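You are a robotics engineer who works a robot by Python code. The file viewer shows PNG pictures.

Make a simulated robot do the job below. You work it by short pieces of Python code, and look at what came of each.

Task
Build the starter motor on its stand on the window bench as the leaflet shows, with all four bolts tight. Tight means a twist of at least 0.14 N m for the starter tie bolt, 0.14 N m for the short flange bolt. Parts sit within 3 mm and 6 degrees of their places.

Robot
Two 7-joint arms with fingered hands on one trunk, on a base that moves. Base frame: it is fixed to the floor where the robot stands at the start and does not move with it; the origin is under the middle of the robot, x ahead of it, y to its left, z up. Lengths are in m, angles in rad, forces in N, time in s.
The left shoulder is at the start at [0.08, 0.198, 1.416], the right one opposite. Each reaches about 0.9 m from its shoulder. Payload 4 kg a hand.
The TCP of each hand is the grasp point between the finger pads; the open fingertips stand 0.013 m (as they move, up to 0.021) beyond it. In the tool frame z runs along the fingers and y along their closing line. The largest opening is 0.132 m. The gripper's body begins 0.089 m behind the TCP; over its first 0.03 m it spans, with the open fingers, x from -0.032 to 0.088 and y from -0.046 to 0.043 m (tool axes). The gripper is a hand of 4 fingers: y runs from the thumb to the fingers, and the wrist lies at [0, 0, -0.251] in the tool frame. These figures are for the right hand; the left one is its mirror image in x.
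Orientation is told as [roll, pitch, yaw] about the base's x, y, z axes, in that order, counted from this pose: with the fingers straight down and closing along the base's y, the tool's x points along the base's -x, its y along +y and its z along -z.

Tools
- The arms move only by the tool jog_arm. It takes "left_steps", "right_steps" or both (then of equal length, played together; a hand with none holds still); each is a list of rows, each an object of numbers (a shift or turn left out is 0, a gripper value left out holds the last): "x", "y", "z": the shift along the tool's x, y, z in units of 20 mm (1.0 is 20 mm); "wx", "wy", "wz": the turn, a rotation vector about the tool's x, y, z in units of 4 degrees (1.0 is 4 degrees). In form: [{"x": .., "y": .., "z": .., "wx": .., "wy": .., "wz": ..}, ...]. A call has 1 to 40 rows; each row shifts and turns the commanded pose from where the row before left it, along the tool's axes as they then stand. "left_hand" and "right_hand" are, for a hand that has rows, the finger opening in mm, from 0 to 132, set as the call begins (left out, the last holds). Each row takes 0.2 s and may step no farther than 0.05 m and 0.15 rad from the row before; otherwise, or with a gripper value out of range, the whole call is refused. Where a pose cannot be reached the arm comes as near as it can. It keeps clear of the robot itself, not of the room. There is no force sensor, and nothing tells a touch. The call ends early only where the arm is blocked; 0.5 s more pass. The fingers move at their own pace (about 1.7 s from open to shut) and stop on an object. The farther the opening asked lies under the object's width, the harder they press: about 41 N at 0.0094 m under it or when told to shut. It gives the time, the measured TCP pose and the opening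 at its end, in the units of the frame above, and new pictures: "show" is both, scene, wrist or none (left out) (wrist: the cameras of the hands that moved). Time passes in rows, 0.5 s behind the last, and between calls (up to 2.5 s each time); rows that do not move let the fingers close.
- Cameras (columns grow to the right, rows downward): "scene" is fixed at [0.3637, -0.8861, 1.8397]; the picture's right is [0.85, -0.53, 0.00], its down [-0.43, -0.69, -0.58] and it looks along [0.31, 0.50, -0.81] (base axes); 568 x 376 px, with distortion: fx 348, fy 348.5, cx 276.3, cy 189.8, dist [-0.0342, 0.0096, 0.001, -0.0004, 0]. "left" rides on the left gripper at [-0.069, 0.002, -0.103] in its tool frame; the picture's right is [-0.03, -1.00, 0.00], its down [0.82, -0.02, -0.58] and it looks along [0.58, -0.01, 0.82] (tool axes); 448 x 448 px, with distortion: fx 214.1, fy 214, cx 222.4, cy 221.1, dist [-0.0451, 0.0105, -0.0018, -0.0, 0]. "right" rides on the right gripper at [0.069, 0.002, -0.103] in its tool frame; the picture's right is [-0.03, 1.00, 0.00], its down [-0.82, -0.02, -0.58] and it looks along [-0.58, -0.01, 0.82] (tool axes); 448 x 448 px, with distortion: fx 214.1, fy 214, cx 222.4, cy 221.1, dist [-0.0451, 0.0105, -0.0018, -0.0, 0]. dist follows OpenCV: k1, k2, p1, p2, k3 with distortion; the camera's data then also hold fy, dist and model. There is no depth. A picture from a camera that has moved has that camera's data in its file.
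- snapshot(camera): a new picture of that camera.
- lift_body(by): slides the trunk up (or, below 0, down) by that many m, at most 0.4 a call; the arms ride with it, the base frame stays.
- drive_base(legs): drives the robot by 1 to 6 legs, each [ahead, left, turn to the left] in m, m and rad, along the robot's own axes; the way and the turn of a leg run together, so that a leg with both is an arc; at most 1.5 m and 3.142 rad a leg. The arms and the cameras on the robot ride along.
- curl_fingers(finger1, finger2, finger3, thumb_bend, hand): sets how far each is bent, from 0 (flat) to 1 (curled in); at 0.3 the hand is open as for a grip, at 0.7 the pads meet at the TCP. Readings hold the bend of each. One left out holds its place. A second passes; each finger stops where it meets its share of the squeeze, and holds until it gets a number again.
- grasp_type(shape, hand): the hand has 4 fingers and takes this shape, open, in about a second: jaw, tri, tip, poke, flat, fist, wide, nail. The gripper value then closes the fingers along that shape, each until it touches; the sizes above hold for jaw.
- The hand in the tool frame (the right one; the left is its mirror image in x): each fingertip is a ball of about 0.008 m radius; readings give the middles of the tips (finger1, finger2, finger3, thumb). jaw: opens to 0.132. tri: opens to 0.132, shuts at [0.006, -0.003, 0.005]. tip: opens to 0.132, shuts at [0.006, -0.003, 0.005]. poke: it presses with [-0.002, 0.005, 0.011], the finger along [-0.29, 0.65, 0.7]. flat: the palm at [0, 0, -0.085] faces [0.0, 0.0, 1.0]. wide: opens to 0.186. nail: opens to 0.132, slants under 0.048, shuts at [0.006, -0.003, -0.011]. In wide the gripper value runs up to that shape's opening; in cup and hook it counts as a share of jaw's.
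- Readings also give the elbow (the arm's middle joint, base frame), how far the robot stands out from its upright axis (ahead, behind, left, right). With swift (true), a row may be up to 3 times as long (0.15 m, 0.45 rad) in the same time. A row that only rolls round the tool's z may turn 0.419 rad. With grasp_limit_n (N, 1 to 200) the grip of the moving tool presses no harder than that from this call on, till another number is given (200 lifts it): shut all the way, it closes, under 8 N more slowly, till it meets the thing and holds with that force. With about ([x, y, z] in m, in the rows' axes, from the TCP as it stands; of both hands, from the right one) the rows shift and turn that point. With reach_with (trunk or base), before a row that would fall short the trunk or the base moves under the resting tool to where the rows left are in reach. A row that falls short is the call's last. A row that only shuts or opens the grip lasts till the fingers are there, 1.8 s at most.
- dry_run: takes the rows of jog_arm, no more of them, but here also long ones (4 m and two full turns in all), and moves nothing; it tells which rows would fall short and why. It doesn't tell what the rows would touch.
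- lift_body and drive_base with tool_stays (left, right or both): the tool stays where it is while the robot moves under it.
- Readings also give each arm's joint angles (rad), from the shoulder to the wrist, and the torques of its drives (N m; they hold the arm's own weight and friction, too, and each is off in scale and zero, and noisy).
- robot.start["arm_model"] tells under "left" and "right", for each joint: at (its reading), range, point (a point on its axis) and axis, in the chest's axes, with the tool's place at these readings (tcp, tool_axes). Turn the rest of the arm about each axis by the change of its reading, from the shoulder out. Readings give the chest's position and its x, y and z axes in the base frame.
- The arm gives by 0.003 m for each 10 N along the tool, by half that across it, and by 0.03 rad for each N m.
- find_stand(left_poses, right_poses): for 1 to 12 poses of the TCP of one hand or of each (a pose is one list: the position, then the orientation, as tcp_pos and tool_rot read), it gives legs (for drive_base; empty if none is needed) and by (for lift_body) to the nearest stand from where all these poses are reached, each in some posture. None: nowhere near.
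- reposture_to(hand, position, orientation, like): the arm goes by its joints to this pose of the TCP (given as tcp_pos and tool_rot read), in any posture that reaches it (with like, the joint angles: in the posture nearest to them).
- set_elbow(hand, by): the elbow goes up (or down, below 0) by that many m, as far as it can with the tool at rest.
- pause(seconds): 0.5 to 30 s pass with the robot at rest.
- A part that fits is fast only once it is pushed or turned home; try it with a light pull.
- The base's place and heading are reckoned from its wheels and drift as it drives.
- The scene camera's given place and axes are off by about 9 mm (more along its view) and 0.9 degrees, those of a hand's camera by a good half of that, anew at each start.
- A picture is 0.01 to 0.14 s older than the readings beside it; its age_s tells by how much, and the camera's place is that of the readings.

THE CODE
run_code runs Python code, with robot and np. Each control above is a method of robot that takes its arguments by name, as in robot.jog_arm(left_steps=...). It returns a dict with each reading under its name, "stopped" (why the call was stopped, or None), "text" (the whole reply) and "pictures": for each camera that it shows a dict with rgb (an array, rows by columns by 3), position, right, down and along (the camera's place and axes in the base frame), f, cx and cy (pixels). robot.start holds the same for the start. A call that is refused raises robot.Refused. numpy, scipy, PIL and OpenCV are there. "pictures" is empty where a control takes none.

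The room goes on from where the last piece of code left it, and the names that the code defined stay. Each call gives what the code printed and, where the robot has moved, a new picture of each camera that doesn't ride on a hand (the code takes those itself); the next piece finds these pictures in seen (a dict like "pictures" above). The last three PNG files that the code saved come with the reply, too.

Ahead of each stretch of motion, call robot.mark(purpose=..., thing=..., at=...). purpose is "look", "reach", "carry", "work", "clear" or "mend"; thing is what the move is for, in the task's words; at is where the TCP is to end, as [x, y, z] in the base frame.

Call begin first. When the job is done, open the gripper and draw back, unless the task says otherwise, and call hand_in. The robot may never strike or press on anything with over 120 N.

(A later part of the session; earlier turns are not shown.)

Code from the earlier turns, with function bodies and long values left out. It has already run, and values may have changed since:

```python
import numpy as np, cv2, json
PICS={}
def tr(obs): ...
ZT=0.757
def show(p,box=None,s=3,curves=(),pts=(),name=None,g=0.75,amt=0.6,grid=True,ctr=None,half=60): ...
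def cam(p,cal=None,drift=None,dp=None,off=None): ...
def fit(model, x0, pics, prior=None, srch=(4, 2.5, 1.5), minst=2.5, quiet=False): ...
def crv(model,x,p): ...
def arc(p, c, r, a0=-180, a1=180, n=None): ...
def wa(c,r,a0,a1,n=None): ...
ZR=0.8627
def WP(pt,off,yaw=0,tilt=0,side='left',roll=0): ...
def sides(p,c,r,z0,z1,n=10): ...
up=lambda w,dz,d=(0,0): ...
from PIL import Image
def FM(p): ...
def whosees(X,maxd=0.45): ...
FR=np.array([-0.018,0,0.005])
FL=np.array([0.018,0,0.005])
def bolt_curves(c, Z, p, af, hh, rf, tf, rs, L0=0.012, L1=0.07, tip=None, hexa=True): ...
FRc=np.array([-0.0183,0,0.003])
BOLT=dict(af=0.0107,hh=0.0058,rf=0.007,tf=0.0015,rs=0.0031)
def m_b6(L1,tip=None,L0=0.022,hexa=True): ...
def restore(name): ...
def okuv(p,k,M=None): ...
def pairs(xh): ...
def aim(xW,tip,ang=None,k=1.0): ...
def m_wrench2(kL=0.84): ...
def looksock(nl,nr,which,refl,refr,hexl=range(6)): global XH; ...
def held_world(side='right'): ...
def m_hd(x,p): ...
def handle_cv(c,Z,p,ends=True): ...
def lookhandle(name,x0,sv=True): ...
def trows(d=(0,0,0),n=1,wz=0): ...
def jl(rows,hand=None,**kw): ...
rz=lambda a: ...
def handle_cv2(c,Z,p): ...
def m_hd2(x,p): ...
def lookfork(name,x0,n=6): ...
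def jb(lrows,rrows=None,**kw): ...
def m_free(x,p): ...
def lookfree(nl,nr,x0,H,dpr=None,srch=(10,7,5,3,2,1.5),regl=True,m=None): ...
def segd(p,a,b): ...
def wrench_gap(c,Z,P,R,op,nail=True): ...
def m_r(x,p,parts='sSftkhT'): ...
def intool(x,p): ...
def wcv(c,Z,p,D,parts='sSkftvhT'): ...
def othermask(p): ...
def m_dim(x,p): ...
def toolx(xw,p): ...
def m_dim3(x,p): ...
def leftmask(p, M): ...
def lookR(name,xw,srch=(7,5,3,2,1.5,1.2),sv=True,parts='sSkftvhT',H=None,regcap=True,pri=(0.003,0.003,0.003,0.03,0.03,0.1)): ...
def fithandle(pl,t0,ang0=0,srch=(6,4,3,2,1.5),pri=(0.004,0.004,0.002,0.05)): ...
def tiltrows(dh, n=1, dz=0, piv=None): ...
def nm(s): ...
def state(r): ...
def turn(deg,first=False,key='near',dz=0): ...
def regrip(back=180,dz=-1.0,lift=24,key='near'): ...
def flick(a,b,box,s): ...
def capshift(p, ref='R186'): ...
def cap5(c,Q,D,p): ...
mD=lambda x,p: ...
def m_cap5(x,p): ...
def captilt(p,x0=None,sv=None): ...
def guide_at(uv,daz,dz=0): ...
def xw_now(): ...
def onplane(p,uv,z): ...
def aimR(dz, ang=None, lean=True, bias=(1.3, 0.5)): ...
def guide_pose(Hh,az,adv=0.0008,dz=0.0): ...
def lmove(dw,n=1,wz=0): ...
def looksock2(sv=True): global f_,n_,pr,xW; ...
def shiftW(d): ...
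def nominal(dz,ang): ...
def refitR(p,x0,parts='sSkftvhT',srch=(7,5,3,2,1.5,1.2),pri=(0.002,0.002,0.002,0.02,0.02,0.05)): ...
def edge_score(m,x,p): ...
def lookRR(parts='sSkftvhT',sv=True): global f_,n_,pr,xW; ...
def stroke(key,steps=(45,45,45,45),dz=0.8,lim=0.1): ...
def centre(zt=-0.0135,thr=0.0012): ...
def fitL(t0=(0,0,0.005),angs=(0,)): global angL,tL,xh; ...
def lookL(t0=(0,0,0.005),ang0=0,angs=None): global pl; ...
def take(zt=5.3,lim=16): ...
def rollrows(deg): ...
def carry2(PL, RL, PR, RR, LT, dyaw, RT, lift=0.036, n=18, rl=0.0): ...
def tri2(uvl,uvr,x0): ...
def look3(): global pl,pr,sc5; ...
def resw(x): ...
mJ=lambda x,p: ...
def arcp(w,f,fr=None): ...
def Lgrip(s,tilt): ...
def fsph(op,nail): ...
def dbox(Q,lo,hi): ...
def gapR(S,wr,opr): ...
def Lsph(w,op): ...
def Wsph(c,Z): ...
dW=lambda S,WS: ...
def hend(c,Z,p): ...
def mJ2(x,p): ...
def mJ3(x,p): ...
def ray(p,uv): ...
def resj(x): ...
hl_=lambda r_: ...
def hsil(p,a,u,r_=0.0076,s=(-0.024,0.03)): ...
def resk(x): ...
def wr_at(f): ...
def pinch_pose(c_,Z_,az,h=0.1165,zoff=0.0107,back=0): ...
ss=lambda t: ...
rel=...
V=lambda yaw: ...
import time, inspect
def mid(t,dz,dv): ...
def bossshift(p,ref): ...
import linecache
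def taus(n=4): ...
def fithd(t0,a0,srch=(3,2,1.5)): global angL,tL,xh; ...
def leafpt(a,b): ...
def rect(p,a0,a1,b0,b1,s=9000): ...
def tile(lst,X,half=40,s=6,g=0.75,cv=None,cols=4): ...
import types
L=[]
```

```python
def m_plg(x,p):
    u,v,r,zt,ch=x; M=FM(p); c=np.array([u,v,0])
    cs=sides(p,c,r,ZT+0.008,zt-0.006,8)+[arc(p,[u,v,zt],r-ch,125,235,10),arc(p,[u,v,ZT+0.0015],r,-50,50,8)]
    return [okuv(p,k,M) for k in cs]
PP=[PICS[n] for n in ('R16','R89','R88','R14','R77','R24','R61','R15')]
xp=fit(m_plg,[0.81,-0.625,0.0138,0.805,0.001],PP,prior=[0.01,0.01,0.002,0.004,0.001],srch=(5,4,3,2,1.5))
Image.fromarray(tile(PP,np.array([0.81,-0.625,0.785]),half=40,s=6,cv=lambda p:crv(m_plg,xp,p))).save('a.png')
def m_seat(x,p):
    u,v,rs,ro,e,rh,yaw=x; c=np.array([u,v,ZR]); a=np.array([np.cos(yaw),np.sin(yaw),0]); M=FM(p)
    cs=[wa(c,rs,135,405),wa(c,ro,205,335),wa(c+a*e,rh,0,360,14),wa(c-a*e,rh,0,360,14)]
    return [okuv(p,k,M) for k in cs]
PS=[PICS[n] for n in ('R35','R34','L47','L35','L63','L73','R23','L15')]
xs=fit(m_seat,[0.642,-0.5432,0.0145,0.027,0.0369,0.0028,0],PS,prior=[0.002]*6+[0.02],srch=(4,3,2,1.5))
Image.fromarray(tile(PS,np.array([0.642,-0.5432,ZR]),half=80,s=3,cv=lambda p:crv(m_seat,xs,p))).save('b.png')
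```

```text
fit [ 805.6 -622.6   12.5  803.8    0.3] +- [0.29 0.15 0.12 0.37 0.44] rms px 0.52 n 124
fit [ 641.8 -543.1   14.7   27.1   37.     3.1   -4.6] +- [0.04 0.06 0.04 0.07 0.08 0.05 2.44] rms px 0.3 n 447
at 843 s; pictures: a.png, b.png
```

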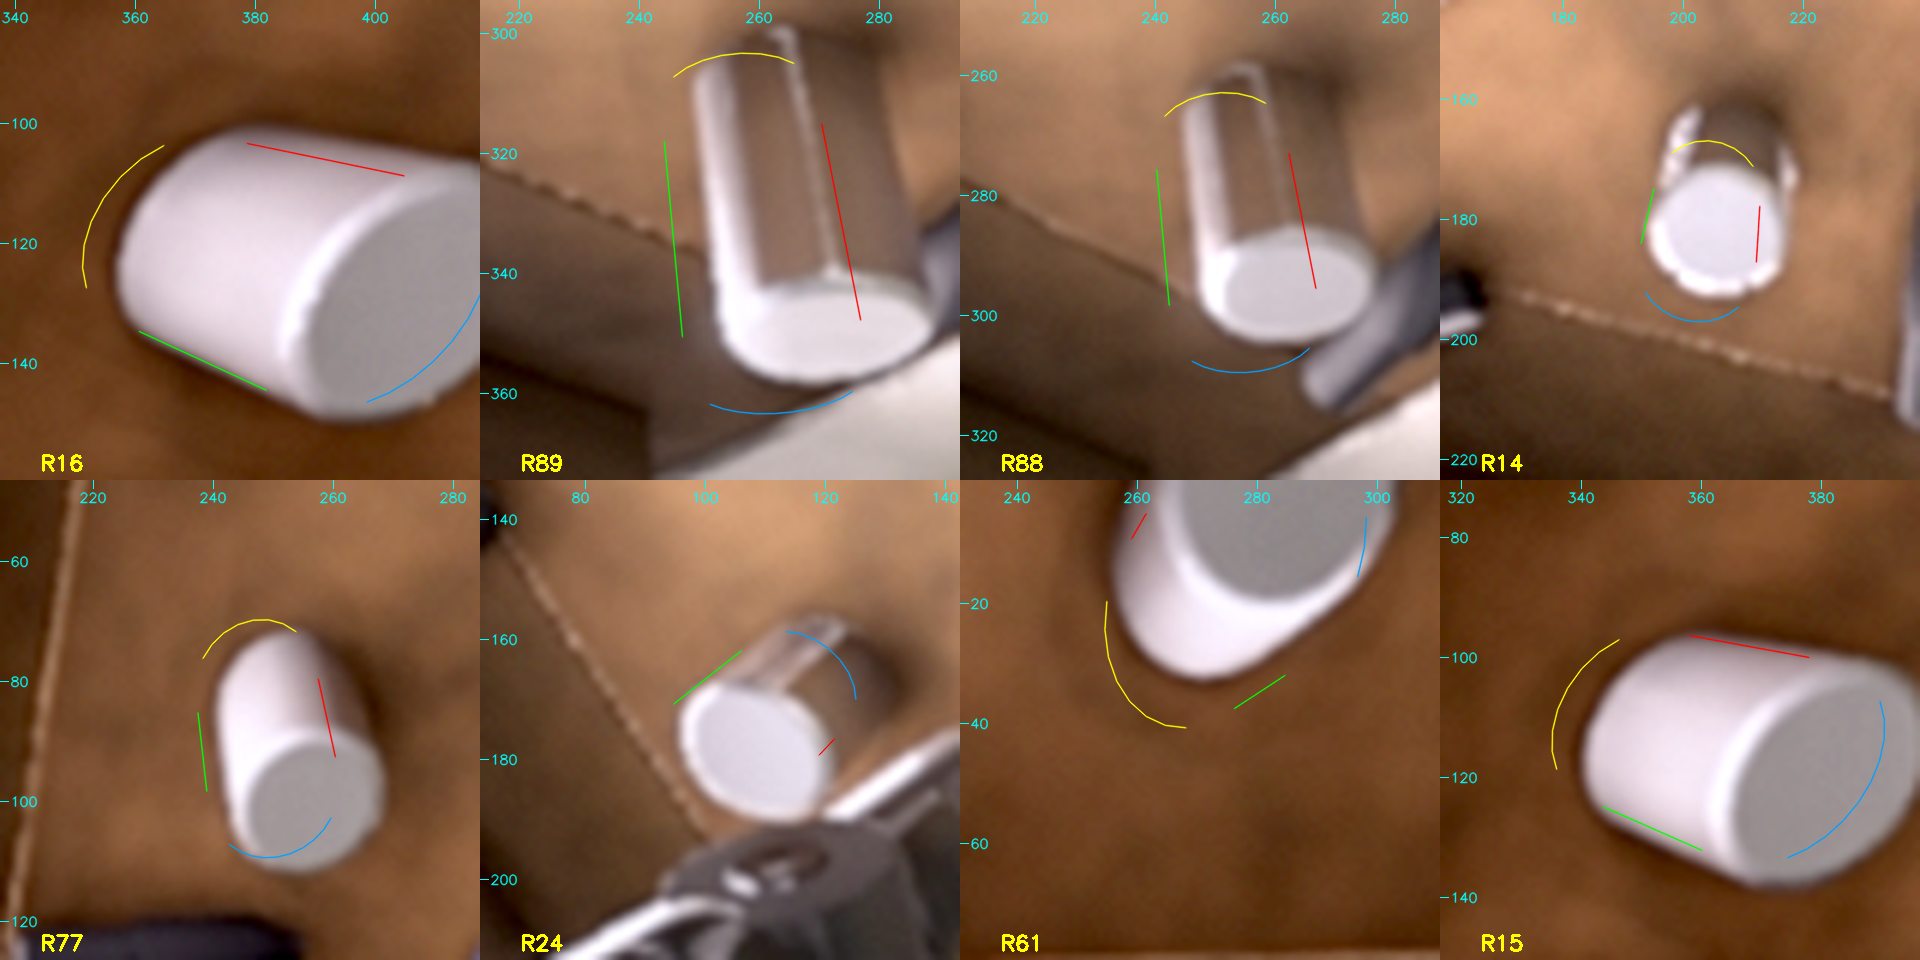

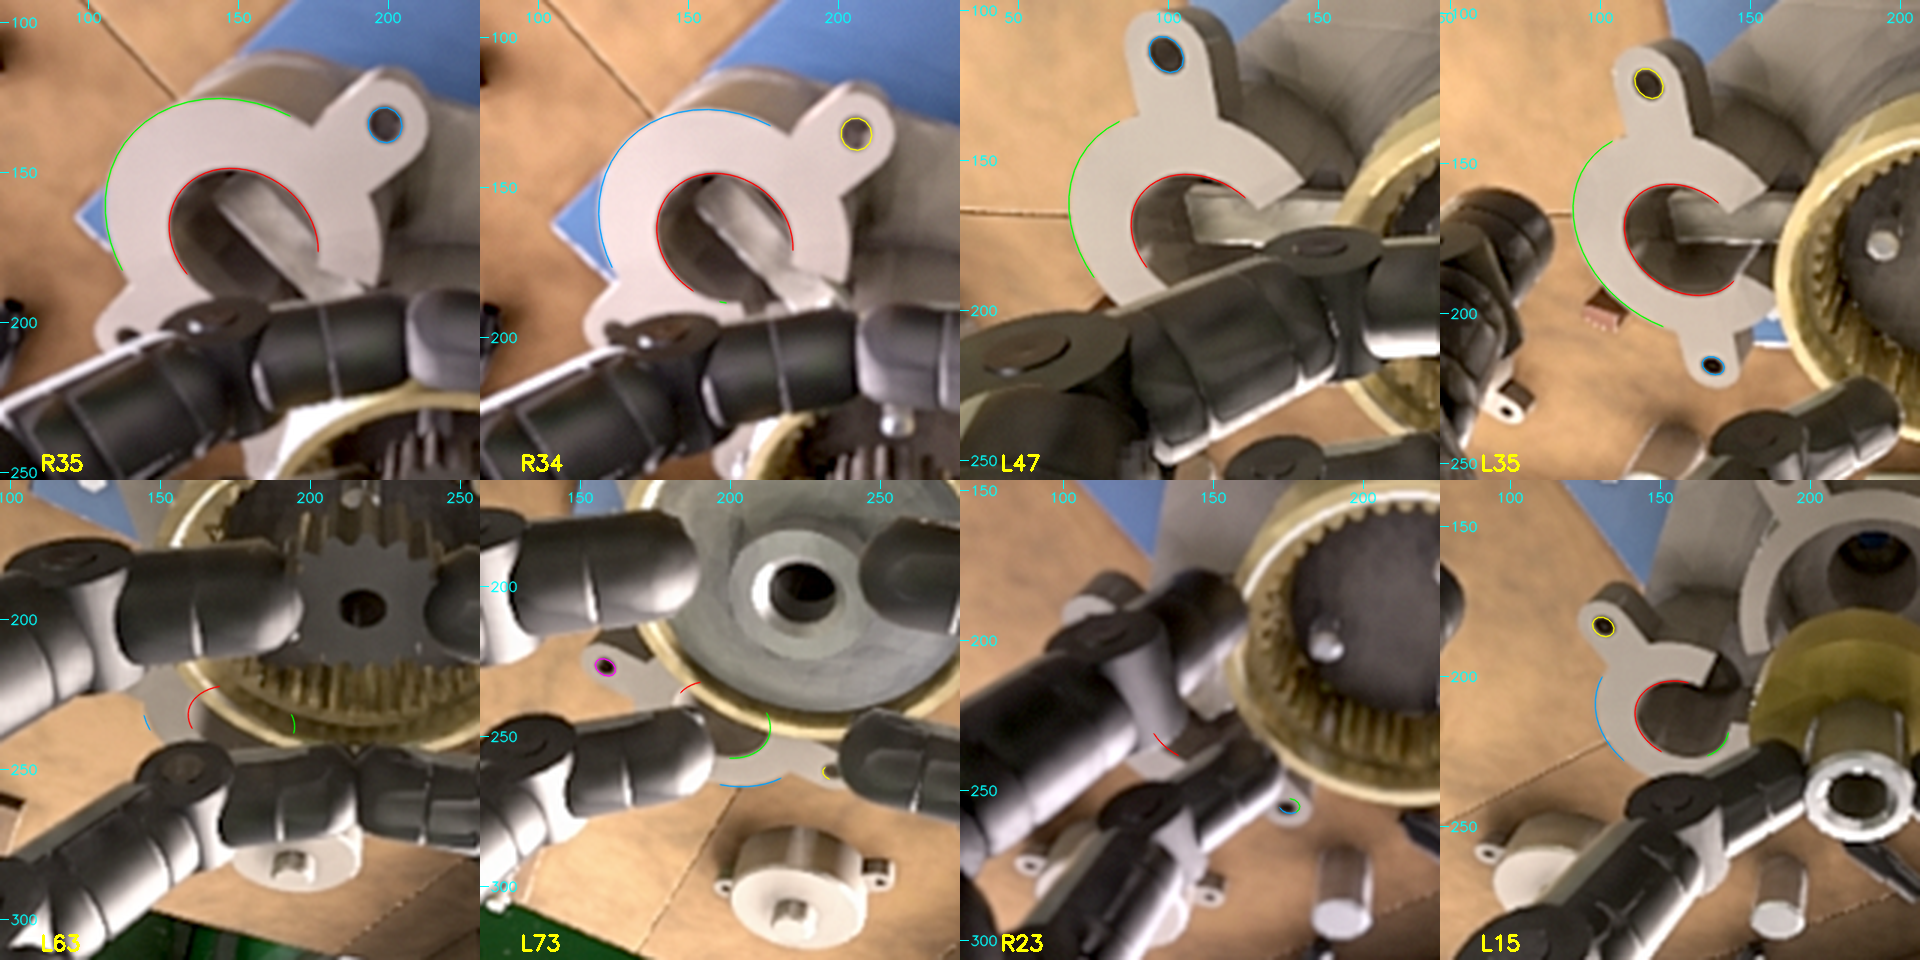

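```python
X,e=tr([(PICS['R89'],(271.5,350)),(PICS['R88'],(263.5,295)),(PICS['R14'],(205.5,182)),(PICS['R77'],(257,99.5)),(PICS['R24'],(108.5,179)),(PICS['R61'],(281,3))]); print(X,e)
def m_plg(x,p):
    u,v,r,zt,ch=x; M=FM(p); c=np.array([u,v,0])
    cs=sides(p,c,r,ZT+0.008,zt-0.006,8)+[arc(p,[u,v,zt-ch],r,125,235,10),arc(p,[u,v,ZT+0.0015],r,-50,50,8),arc(p,[u,v,zt],r-ch,-60,60,10)]
    return [okuv(p,k,M) for k in cs]
xp=fit(m_plg,[X[0],X[1],0.0138,X[2],0.0012],PP,prior=[0.01,0.01,0.002,0.004,0.001],srch=(3,2,1.5))
Image.fromarray(tile(PP,np.r_[xp[:2],0.785],half=40,s=6,cv=lambda p:crv(m_plg,xp,p))).save('a.png')
A,e=tr([(PICS['L17'],(391,101)),(PICS['L18'],(314,21.5)),(PICS['L24'],(229.5,133.5)),(PICS['L57'],(280,116.5)),(PICS['L69'],(184.5,302.5))]); print('ear A',A,e)
B,e=tr([(PICS['L17'],(313,160)),(PICS['L18'],(279,109)),(PICS['R22'],(300.5,132))]); print('ear B',B,e)
T1,e=tr([(PICS['L17'],(436,148)),(PICS['L18'],(341.5,43.5)),(PICS['L24'],(243.5,205)),(PICS['R22'],(397,100)),(PICS['L67'],(174.5,391))]); print('T1',T1,e)
```

```text
[ 0.7979 -0.6208  0.7992] [[np.float64(-1.0), np.float64(-1.3)], [np.float64(-2.1), np.float64(0.7)], [np.float64(-0.2), np.float64(0.1)], [np.float64(-1.2), np.float64(0.4)], [np.float64(0.6), np.float64(0.3)], [np.float64(1.8), np.float64(-6.2)]]
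fit [ 797.6 -619.9   14.5  800.7    1.9] +- [0.08 0.09 0.08 0.14 0.12] rms px 0.45 n 280
ear A [ 0.6551 -0.3185  0.7689] [[np.float64(-0.8), np.float64(0.1)], [np.float64(1.0), np.float64(-0.9)], [np.float64(-0.4), np.float64(-0.1)], [np.float64(-0.1), np.float64(0.7)], [np.float64(0.0), np.float64(-0.3)]]
ear B [ 0.6746 -0.3904  0.7682] [[np.float64(-1.0), np.float64(0.1)], [np.float64(-0.1), np.float64(0.4)], [np.float64(1.1), np.float64(-0.5)]]
T1 [ 0.6609 -0.3479  0.8518] [[np.float64(-5.7), np.float64(8.3)], [np.float64(-5.2), np.float64(8.9)], [np.float64(-6.2), np.float64(-13.2)], [np.float64(-0.1), np.float64(6.8)], [np.float64(-6.3), np.float64(12.9)]]
at 843 s; pictures: a.png
```

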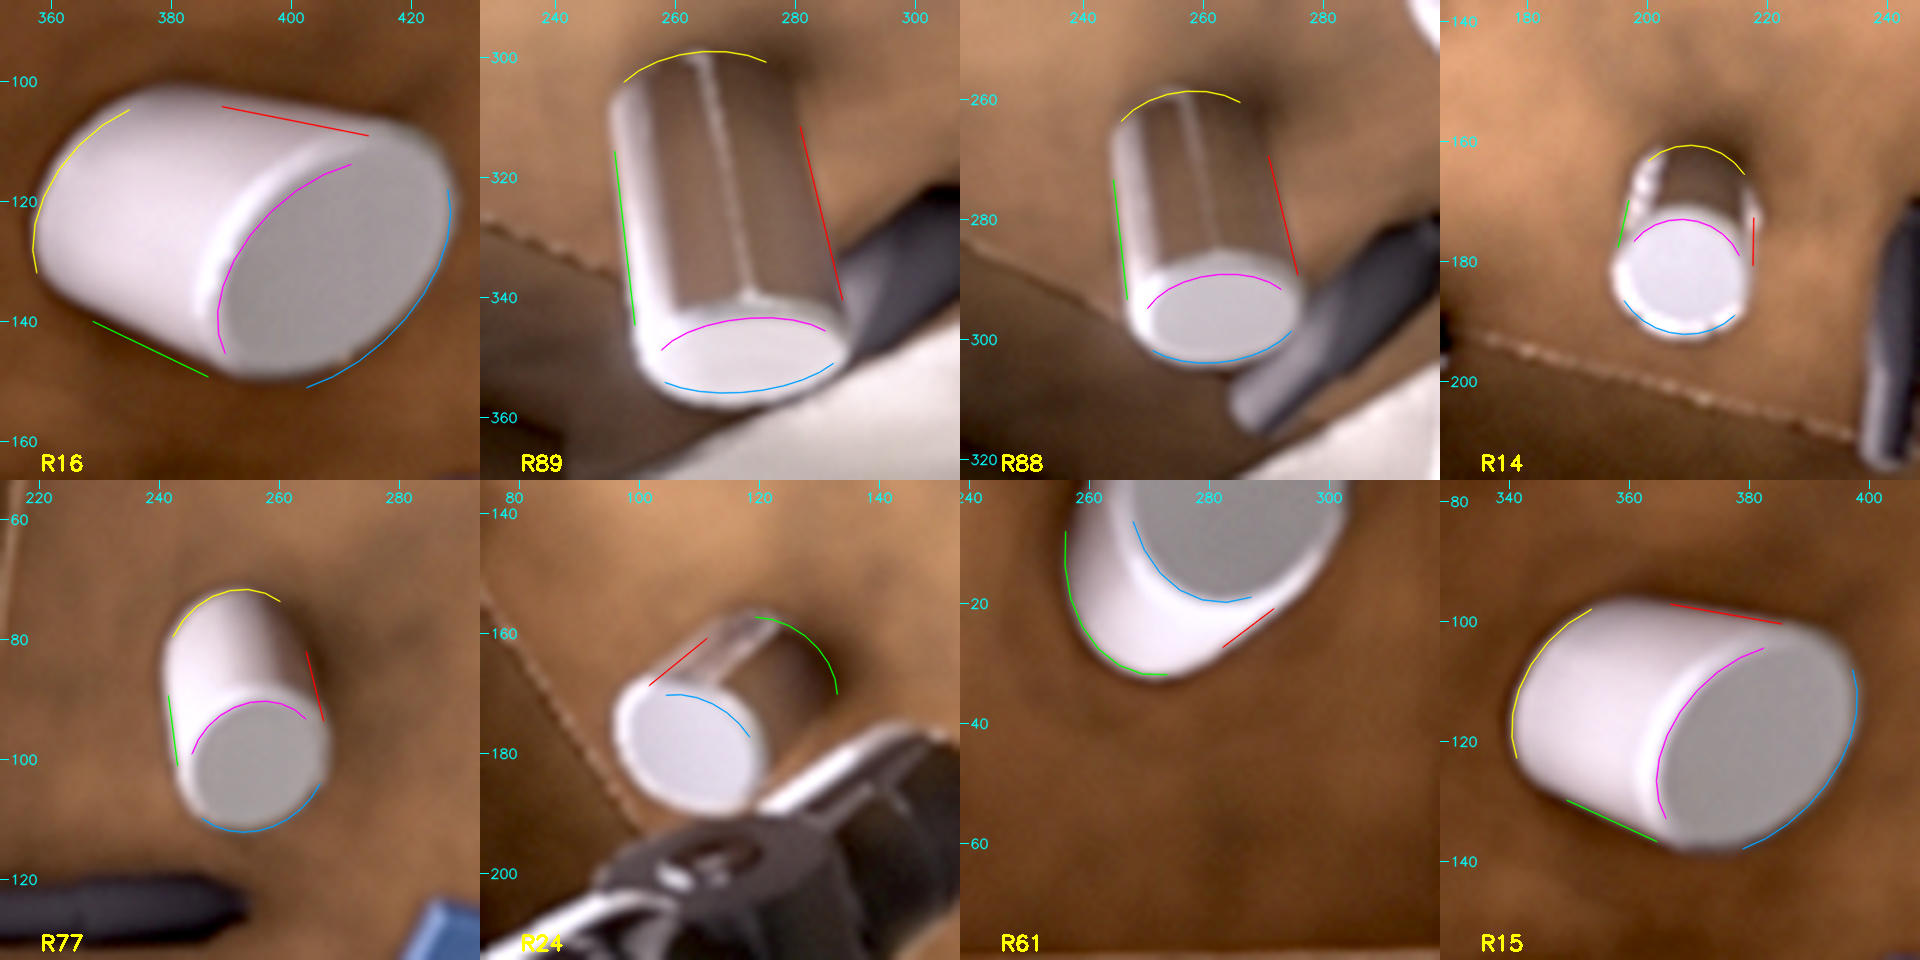

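```python
PSO=[PICS[n] for n in ('L69','L67','L17','L18','R22','L24','L57','L25')]
def sol_cv(c,yaw,p,D,parts='sbceh',Zm=None):
    # c: centre of the underside
    a=np.array([np.cos(yaw),np.sin(yaw),0]); z=np.array([0,0,1.]); cs=[]
    if 's' in parts: cs+=sides(p,c,D['r'],c[2]+0.018,c[2]+D['hg']-0.004,8)
    if 'b' in parts: cs+=[arc(p,c+z*D['hg'],D['r']-0.0004,-70,70,16)]
    if 'c' in parts: cs+=[arc(p,c+z*D['ht'],D['rt'],-60,60,14)]
    if 'h' in parts: cs+=[wa(c+s*a*D['e']+z*D['he'],D['rh'],0,360,12) for s in (-1,1)]
    if 'e' in parts: cs+=[wa(c+s*a*D['e']+z*D['he'],D['re'],np.degrees(yaw)+(0 if s>0 else 180)-70,np.degrees(yaw)+(0 if s>0 else 180)+70,10) for s in (-1,1)]
    return cs
KS=['r','hg','ht','rt','e','he','rh','re']
def m_sol0(x,p):
    D=dict(zip(KS,x[3:])); c=np.array([x[0],x[1],ZT]); M=FM(p); out=[]; o=cam(p)[0]
    for k in sol_cv(c,x[2],p,D):
        k,w=okuv(p,k,M)
        if k[:,2].max()<ZT+0.012:   # hidden by the body?
            t=np.linspace(0.02,0.6,40)[:,None,None]; Q=k[None]+t*(o-k)[None]; w=w*~(((np.linalg.norm(Q[...,:2]-c[:2],axis=2)<0.029)&(Q[...,2]<ZT+0.082)).any(0))
        out.append((k,w))
    return out
x0=[0.6649,-0.3545,np.radians(105.2),0.027,0.064,0.078,0.0235,0.037,0.0085,0.0033,0.008]
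Image.fromarray(tile(PSO,np.array([0.665,-0.355,0.805]),half=80,s=3,cv=lambda p:crv(m_sol0,np.array(x0),p))).save('a.png')
```

```text
at 843 s; pictures: a.png
```

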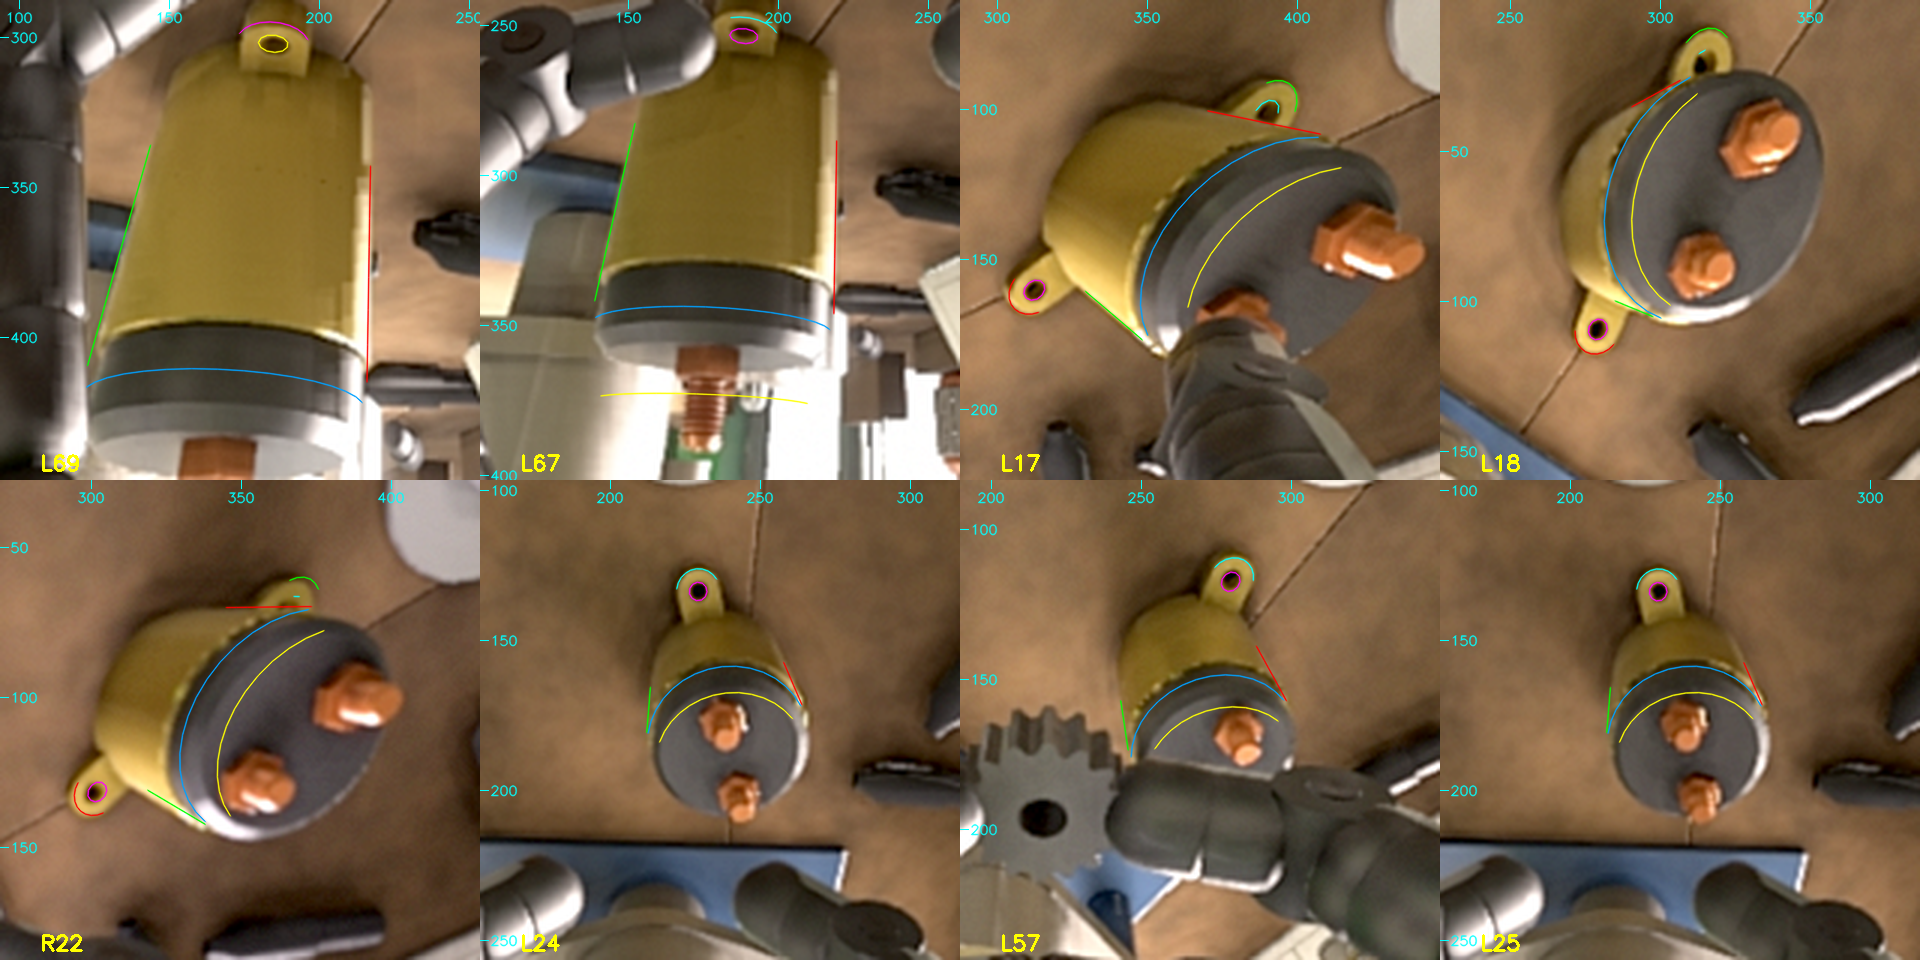

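```python
x0=[0.6649,-0.3545,np.radians(105.2),0.0268,0.056,0.0695,0.0225,0.037,0.0085,0.0033,0.008]
xso=fit(m_sol0,x0,PSO,prior=[0.002,0.002,0.03]+[0.003]*8,srch=(4,3,2,1.5)); SD=dict(zip(KS,xso[3:])); print(SD,np.degrees(xso[2]))
a=np.array([np.cos(xso[2]),np.sin(xso[2]),0]); c=np.r_[xso[:2],ZT]
def termc(c,a,h=0.089): return [wa(c+s*a*0.013+[0,0,h],0.003,0,360,10) for s in (-1,1)]
Image.fromarray(tile(PSO,np.array([0.665,-0.355,0.805]),half=80,s=3,cv=lambda p:crv(m_sol0,xso,p)+termc(c,a))).save('a.png')
print(tr([(PICS['L17'],(436,148)),(PICS['L18'],(341.5,43.5)),(PICS['L24'],(239,181)),(PICS['R22'],(397,100))]))
```

```text
fit [ 665.1 -354.5 1831.4   27.1   57.3   69.5   22.3   37.1    9.     3.1    7.5] +- [0.05 0.06 2.45 0.06 0.09 0.11 0.11 0.12 0.13 0.08 0.12] rms px 0.41 n 534
{'r': np.float64(0.027076688305458448), 'hg': np.float64(0.05728380586843882), 'ht': np.float64(0.0694752381573936), 'rt': np.float64(0.02225425264061585), 'e': np.float64(0.03714129820743198), 'he': np.float64(0.009024408642159485), 'rh': np.float64(0.0030605085273715323), 're': np.float64(0.007537491579233402)} 104.9317815412048
(array([ 0.662 , -0.341 ,  0.8443]), [[np.float64(-3.0), np.float64(0.2)], [np.float64(-1.1), np.float64(-0.2)], [np.float64(-0.5), np.float64(-0.2)], [np.float64(3.1), np.float64(0.9)]])
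at 843 s; pictures: a.png
```

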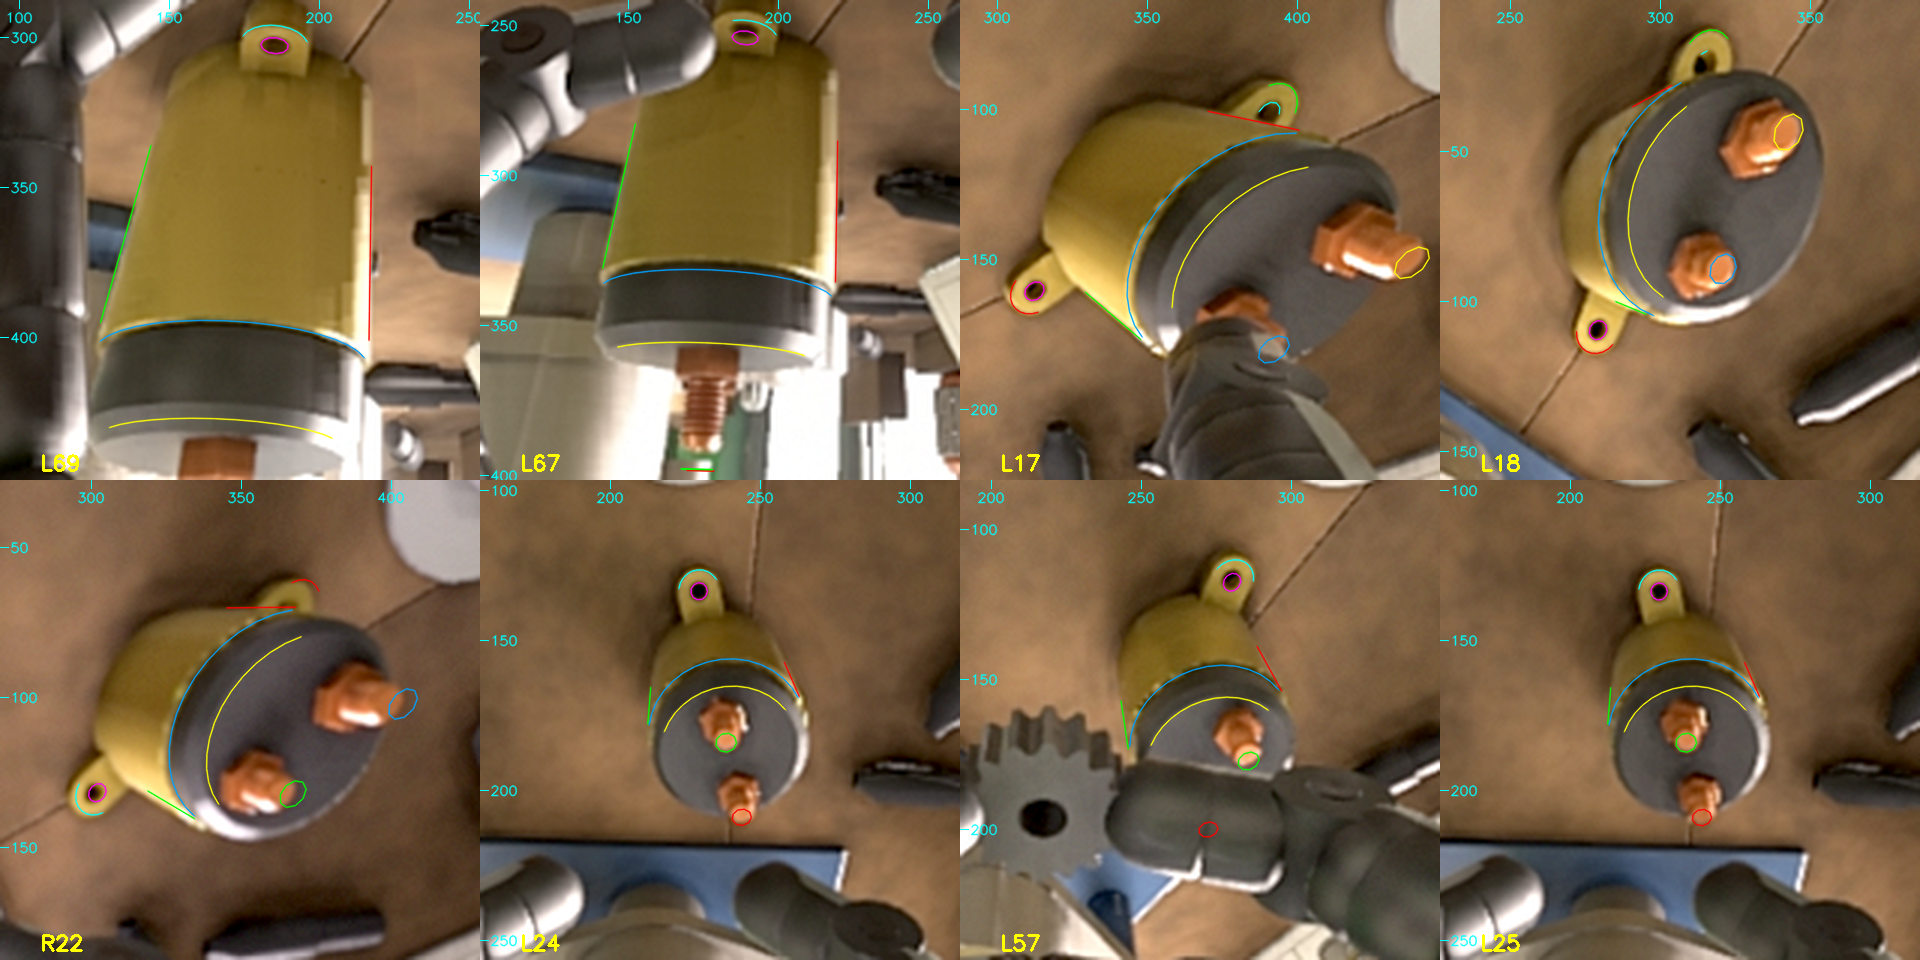

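```python
ks=[k for k in linecache.cache if k.startswith('code')]; ks.sort(key=lambda k:int(k[4:]))
idx=[k for k in ks if 'tie bolt' in ''.join(linecache.cache[k][2])]; print(idx)
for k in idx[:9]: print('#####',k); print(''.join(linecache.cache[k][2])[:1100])
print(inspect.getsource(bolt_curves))
```

```text
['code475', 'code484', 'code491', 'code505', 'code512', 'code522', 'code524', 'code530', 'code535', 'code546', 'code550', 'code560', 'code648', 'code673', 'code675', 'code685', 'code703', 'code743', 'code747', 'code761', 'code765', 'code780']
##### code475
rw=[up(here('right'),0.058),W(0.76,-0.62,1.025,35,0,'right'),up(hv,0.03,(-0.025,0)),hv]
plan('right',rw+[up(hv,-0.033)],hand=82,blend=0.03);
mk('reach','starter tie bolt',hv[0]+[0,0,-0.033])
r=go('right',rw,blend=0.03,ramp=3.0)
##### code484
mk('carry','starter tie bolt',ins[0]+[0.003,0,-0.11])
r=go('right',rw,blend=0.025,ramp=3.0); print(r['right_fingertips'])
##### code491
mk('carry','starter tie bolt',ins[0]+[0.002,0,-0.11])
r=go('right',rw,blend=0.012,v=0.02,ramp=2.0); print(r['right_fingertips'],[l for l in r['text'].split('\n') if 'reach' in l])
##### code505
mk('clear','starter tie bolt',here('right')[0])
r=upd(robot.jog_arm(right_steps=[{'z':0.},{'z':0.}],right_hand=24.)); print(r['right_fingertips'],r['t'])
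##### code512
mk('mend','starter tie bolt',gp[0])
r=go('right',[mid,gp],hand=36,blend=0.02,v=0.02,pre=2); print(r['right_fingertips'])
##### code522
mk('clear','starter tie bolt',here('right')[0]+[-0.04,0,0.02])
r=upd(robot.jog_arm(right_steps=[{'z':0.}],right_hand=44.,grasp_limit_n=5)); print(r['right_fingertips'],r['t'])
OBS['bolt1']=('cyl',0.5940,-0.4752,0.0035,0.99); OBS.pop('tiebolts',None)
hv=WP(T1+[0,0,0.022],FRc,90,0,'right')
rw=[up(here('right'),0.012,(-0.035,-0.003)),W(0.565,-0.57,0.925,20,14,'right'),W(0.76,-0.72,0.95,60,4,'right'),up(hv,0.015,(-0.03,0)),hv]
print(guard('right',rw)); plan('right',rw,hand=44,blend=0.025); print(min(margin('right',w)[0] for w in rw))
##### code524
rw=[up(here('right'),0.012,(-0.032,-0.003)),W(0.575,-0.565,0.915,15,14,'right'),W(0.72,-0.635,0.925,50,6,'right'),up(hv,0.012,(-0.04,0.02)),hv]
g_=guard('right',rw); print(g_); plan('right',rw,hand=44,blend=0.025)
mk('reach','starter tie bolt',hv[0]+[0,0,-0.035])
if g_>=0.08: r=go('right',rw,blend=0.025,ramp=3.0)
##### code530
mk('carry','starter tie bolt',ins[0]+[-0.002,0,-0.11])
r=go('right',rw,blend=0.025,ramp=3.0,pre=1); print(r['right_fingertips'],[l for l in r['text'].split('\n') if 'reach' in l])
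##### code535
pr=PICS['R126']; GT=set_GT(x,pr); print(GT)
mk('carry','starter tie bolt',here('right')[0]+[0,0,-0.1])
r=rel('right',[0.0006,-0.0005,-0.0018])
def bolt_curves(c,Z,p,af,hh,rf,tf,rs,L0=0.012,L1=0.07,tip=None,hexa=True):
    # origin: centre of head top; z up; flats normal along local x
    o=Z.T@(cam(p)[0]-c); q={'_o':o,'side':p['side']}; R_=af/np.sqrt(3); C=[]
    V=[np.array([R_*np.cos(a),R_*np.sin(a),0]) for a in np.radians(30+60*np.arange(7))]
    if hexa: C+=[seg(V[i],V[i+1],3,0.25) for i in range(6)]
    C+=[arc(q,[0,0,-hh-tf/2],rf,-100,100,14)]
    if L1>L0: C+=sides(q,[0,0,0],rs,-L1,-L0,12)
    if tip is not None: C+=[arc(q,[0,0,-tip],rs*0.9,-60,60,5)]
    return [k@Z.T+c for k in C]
at 843 s; pictures: none, as the robot has not moved
```

```python
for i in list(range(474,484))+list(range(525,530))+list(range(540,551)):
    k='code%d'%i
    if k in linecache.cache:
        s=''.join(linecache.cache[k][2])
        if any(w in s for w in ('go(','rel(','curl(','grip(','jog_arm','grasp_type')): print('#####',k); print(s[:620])
print(FL,FR,FRc); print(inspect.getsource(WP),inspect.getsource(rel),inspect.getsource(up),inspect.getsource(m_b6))
for k in ('BD','BDIM','xb','GT'): 
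    if k in globals(): print(k,globals()[k])
```

```text
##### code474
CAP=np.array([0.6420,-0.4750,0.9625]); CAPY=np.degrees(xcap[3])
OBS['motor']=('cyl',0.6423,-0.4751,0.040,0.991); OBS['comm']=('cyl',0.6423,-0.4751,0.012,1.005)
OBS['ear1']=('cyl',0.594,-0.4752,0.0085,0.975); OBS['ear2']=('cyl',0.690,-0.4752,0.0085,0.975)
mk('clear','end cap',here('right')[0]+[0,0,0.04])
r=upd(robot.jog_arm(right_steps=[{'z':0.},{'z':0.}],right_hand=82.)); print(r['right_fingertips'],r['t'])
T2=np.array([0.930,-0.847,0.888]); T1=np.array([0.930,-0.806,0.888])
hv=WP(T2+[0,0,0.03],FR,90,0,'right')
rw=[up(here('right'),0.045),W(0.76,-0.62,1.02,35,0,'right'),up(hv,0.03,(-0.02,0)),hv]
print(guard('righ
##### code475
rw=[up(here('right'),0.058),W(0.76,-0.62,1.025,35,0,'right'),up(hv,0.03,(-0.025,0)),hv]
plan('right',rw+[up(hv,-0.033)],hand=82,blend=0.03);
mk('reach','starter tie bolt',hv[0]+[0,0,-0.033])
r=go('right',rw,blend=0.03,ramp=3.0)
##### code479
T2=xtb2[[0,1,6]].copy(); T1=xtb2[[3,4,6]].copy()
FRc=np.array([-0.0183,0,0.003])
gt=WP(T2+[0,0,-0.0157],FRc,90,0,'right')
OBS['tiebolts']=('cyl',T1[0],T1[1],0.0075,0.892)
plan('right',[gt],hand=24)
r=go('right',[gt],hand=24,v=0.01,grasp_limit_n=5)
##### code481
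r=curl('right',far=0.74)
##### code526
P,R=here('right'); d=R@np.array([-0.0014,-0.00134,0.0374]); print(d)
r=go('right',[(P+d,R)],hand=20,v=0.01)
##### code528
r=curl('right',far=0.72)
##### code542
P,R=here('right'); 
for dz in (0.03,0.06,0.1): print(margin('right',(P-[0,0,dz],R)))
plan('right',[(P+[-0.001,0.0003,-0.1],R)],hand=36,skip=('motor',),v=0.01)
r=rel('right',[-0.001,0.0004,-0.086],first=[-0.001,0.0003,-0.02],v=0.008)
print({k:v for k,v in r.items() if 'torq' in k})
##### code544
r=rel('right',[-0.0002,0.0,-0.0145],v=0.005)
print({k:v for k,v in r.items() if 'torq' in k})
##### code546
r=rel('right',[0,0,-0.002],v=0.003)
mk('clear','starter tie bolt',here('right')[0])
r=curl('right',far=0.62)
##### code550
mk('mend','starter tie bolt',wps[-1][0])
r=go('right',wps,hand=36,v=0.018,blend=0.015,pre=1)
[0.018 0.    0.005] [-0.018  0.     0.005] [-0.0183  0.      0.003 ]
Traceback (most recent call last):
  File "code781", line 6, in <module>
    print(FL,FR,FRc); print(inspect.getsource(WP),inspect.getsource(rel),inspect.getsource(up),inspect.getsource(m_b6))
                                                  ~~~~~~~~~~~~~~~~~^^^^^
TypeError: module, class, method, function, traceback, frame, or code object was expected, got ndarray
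at 843 s; pictures: none, as the robot has not moved
```

```python
restore('rel'); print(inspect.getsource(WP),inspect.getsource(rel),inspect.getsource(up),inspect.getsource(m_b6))
X=np.array([0.572,-0.85,0.79]); c=[k for k in whosees(X,0.62) if k[4]==0]; c.sort(key=lambda k:k[2]); print([(k[0],k[1],float(k[2]),k[3]) for k in c[:30]])
```

```text
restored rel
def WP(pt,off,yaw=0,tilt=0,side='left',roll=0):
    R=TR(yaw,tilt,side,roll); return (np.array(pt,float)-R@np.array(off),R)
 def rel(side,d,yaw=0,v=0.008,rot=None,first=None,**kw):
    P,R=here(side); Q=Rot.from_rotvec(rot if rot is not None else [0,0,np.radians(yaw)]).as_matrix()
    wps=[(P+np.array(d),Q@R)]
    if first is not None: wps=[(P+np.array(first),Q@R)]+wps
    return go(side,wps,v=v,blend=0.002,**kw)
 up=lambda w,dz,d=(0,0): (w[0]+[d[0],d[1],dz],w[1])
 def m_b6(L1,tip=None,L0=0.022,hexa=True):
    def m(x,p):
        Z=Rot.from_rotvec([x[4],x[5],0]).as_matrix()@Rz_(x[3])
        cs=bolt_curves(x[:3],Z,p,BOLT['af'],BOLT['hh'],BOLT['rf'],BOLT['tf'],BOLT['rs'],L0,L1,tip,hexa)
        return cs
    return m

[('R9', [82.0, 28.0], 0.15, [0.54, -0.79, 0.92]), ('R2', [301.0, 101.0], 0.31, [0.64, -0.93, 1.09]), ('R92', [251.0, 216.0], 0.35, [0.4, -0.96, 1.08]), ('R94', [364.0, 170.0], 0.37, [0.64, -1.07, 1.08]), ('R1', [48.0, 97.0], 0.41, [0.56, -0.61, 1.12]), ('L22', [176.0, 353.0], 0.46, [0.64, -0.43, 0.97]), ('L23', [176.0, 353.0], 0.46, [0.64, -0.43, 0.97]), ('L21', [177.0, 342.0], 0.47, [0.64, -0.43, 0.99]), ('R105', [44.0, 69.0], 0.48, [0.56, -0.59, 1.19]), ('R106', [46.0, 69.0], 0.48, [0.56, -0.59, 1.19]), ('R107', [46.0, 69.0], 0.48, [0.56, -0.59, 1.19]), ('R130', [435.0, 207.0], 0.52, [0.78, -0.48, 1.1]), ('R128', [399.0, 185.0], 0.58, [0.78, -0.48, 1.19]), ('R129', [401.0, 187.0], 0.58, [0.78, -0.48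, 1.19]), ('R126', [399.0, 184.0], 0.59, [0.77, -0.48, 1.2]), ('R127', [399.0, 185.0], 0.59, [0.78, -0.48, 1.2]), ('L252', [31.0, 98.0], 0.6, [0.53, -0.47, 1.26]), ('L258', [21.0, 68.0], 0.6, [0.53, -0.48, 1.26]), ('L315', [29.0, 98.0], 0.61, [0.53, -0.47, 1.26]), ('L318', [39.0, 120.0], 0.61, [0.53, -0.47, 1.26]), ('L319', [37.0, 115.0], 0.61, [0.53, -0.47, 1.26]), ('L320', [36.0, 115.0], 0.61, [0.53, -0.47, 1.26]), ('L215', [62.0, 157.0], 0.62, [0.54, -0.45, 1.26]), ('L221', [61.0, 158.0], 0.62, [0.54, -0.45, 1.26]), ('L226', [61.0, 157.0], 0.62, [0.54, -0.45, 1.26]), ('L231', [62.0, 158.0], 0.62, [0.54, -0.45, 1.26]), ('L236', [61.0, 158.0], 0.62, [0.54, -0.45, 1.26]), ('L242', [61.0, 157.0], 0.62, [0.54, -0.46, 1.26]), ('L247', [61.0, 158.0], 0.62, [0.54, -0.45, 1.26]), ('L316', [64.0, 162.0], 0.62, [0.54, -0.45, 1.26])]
at 843 s; pictures: none, as the robot has not moved
```

```python
print(BOLT)
Image.fromarray(tile(['R9','R2','R94','R1','L22','R105','R130','L316'],X,half=40,s=6)).save('a.png')
Image.fromarray(rect(PICS['A2'],-0.03,-0.075,-0.035,-0.08,20000)).save('b.png')
```

```text
{'af': 0.0107, 'hh': 0.0058, 'rf': 0.007, 'tf': 0.0015, 'rs': 0.0031}
at 843 s; pictures: a.png, b.png
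```

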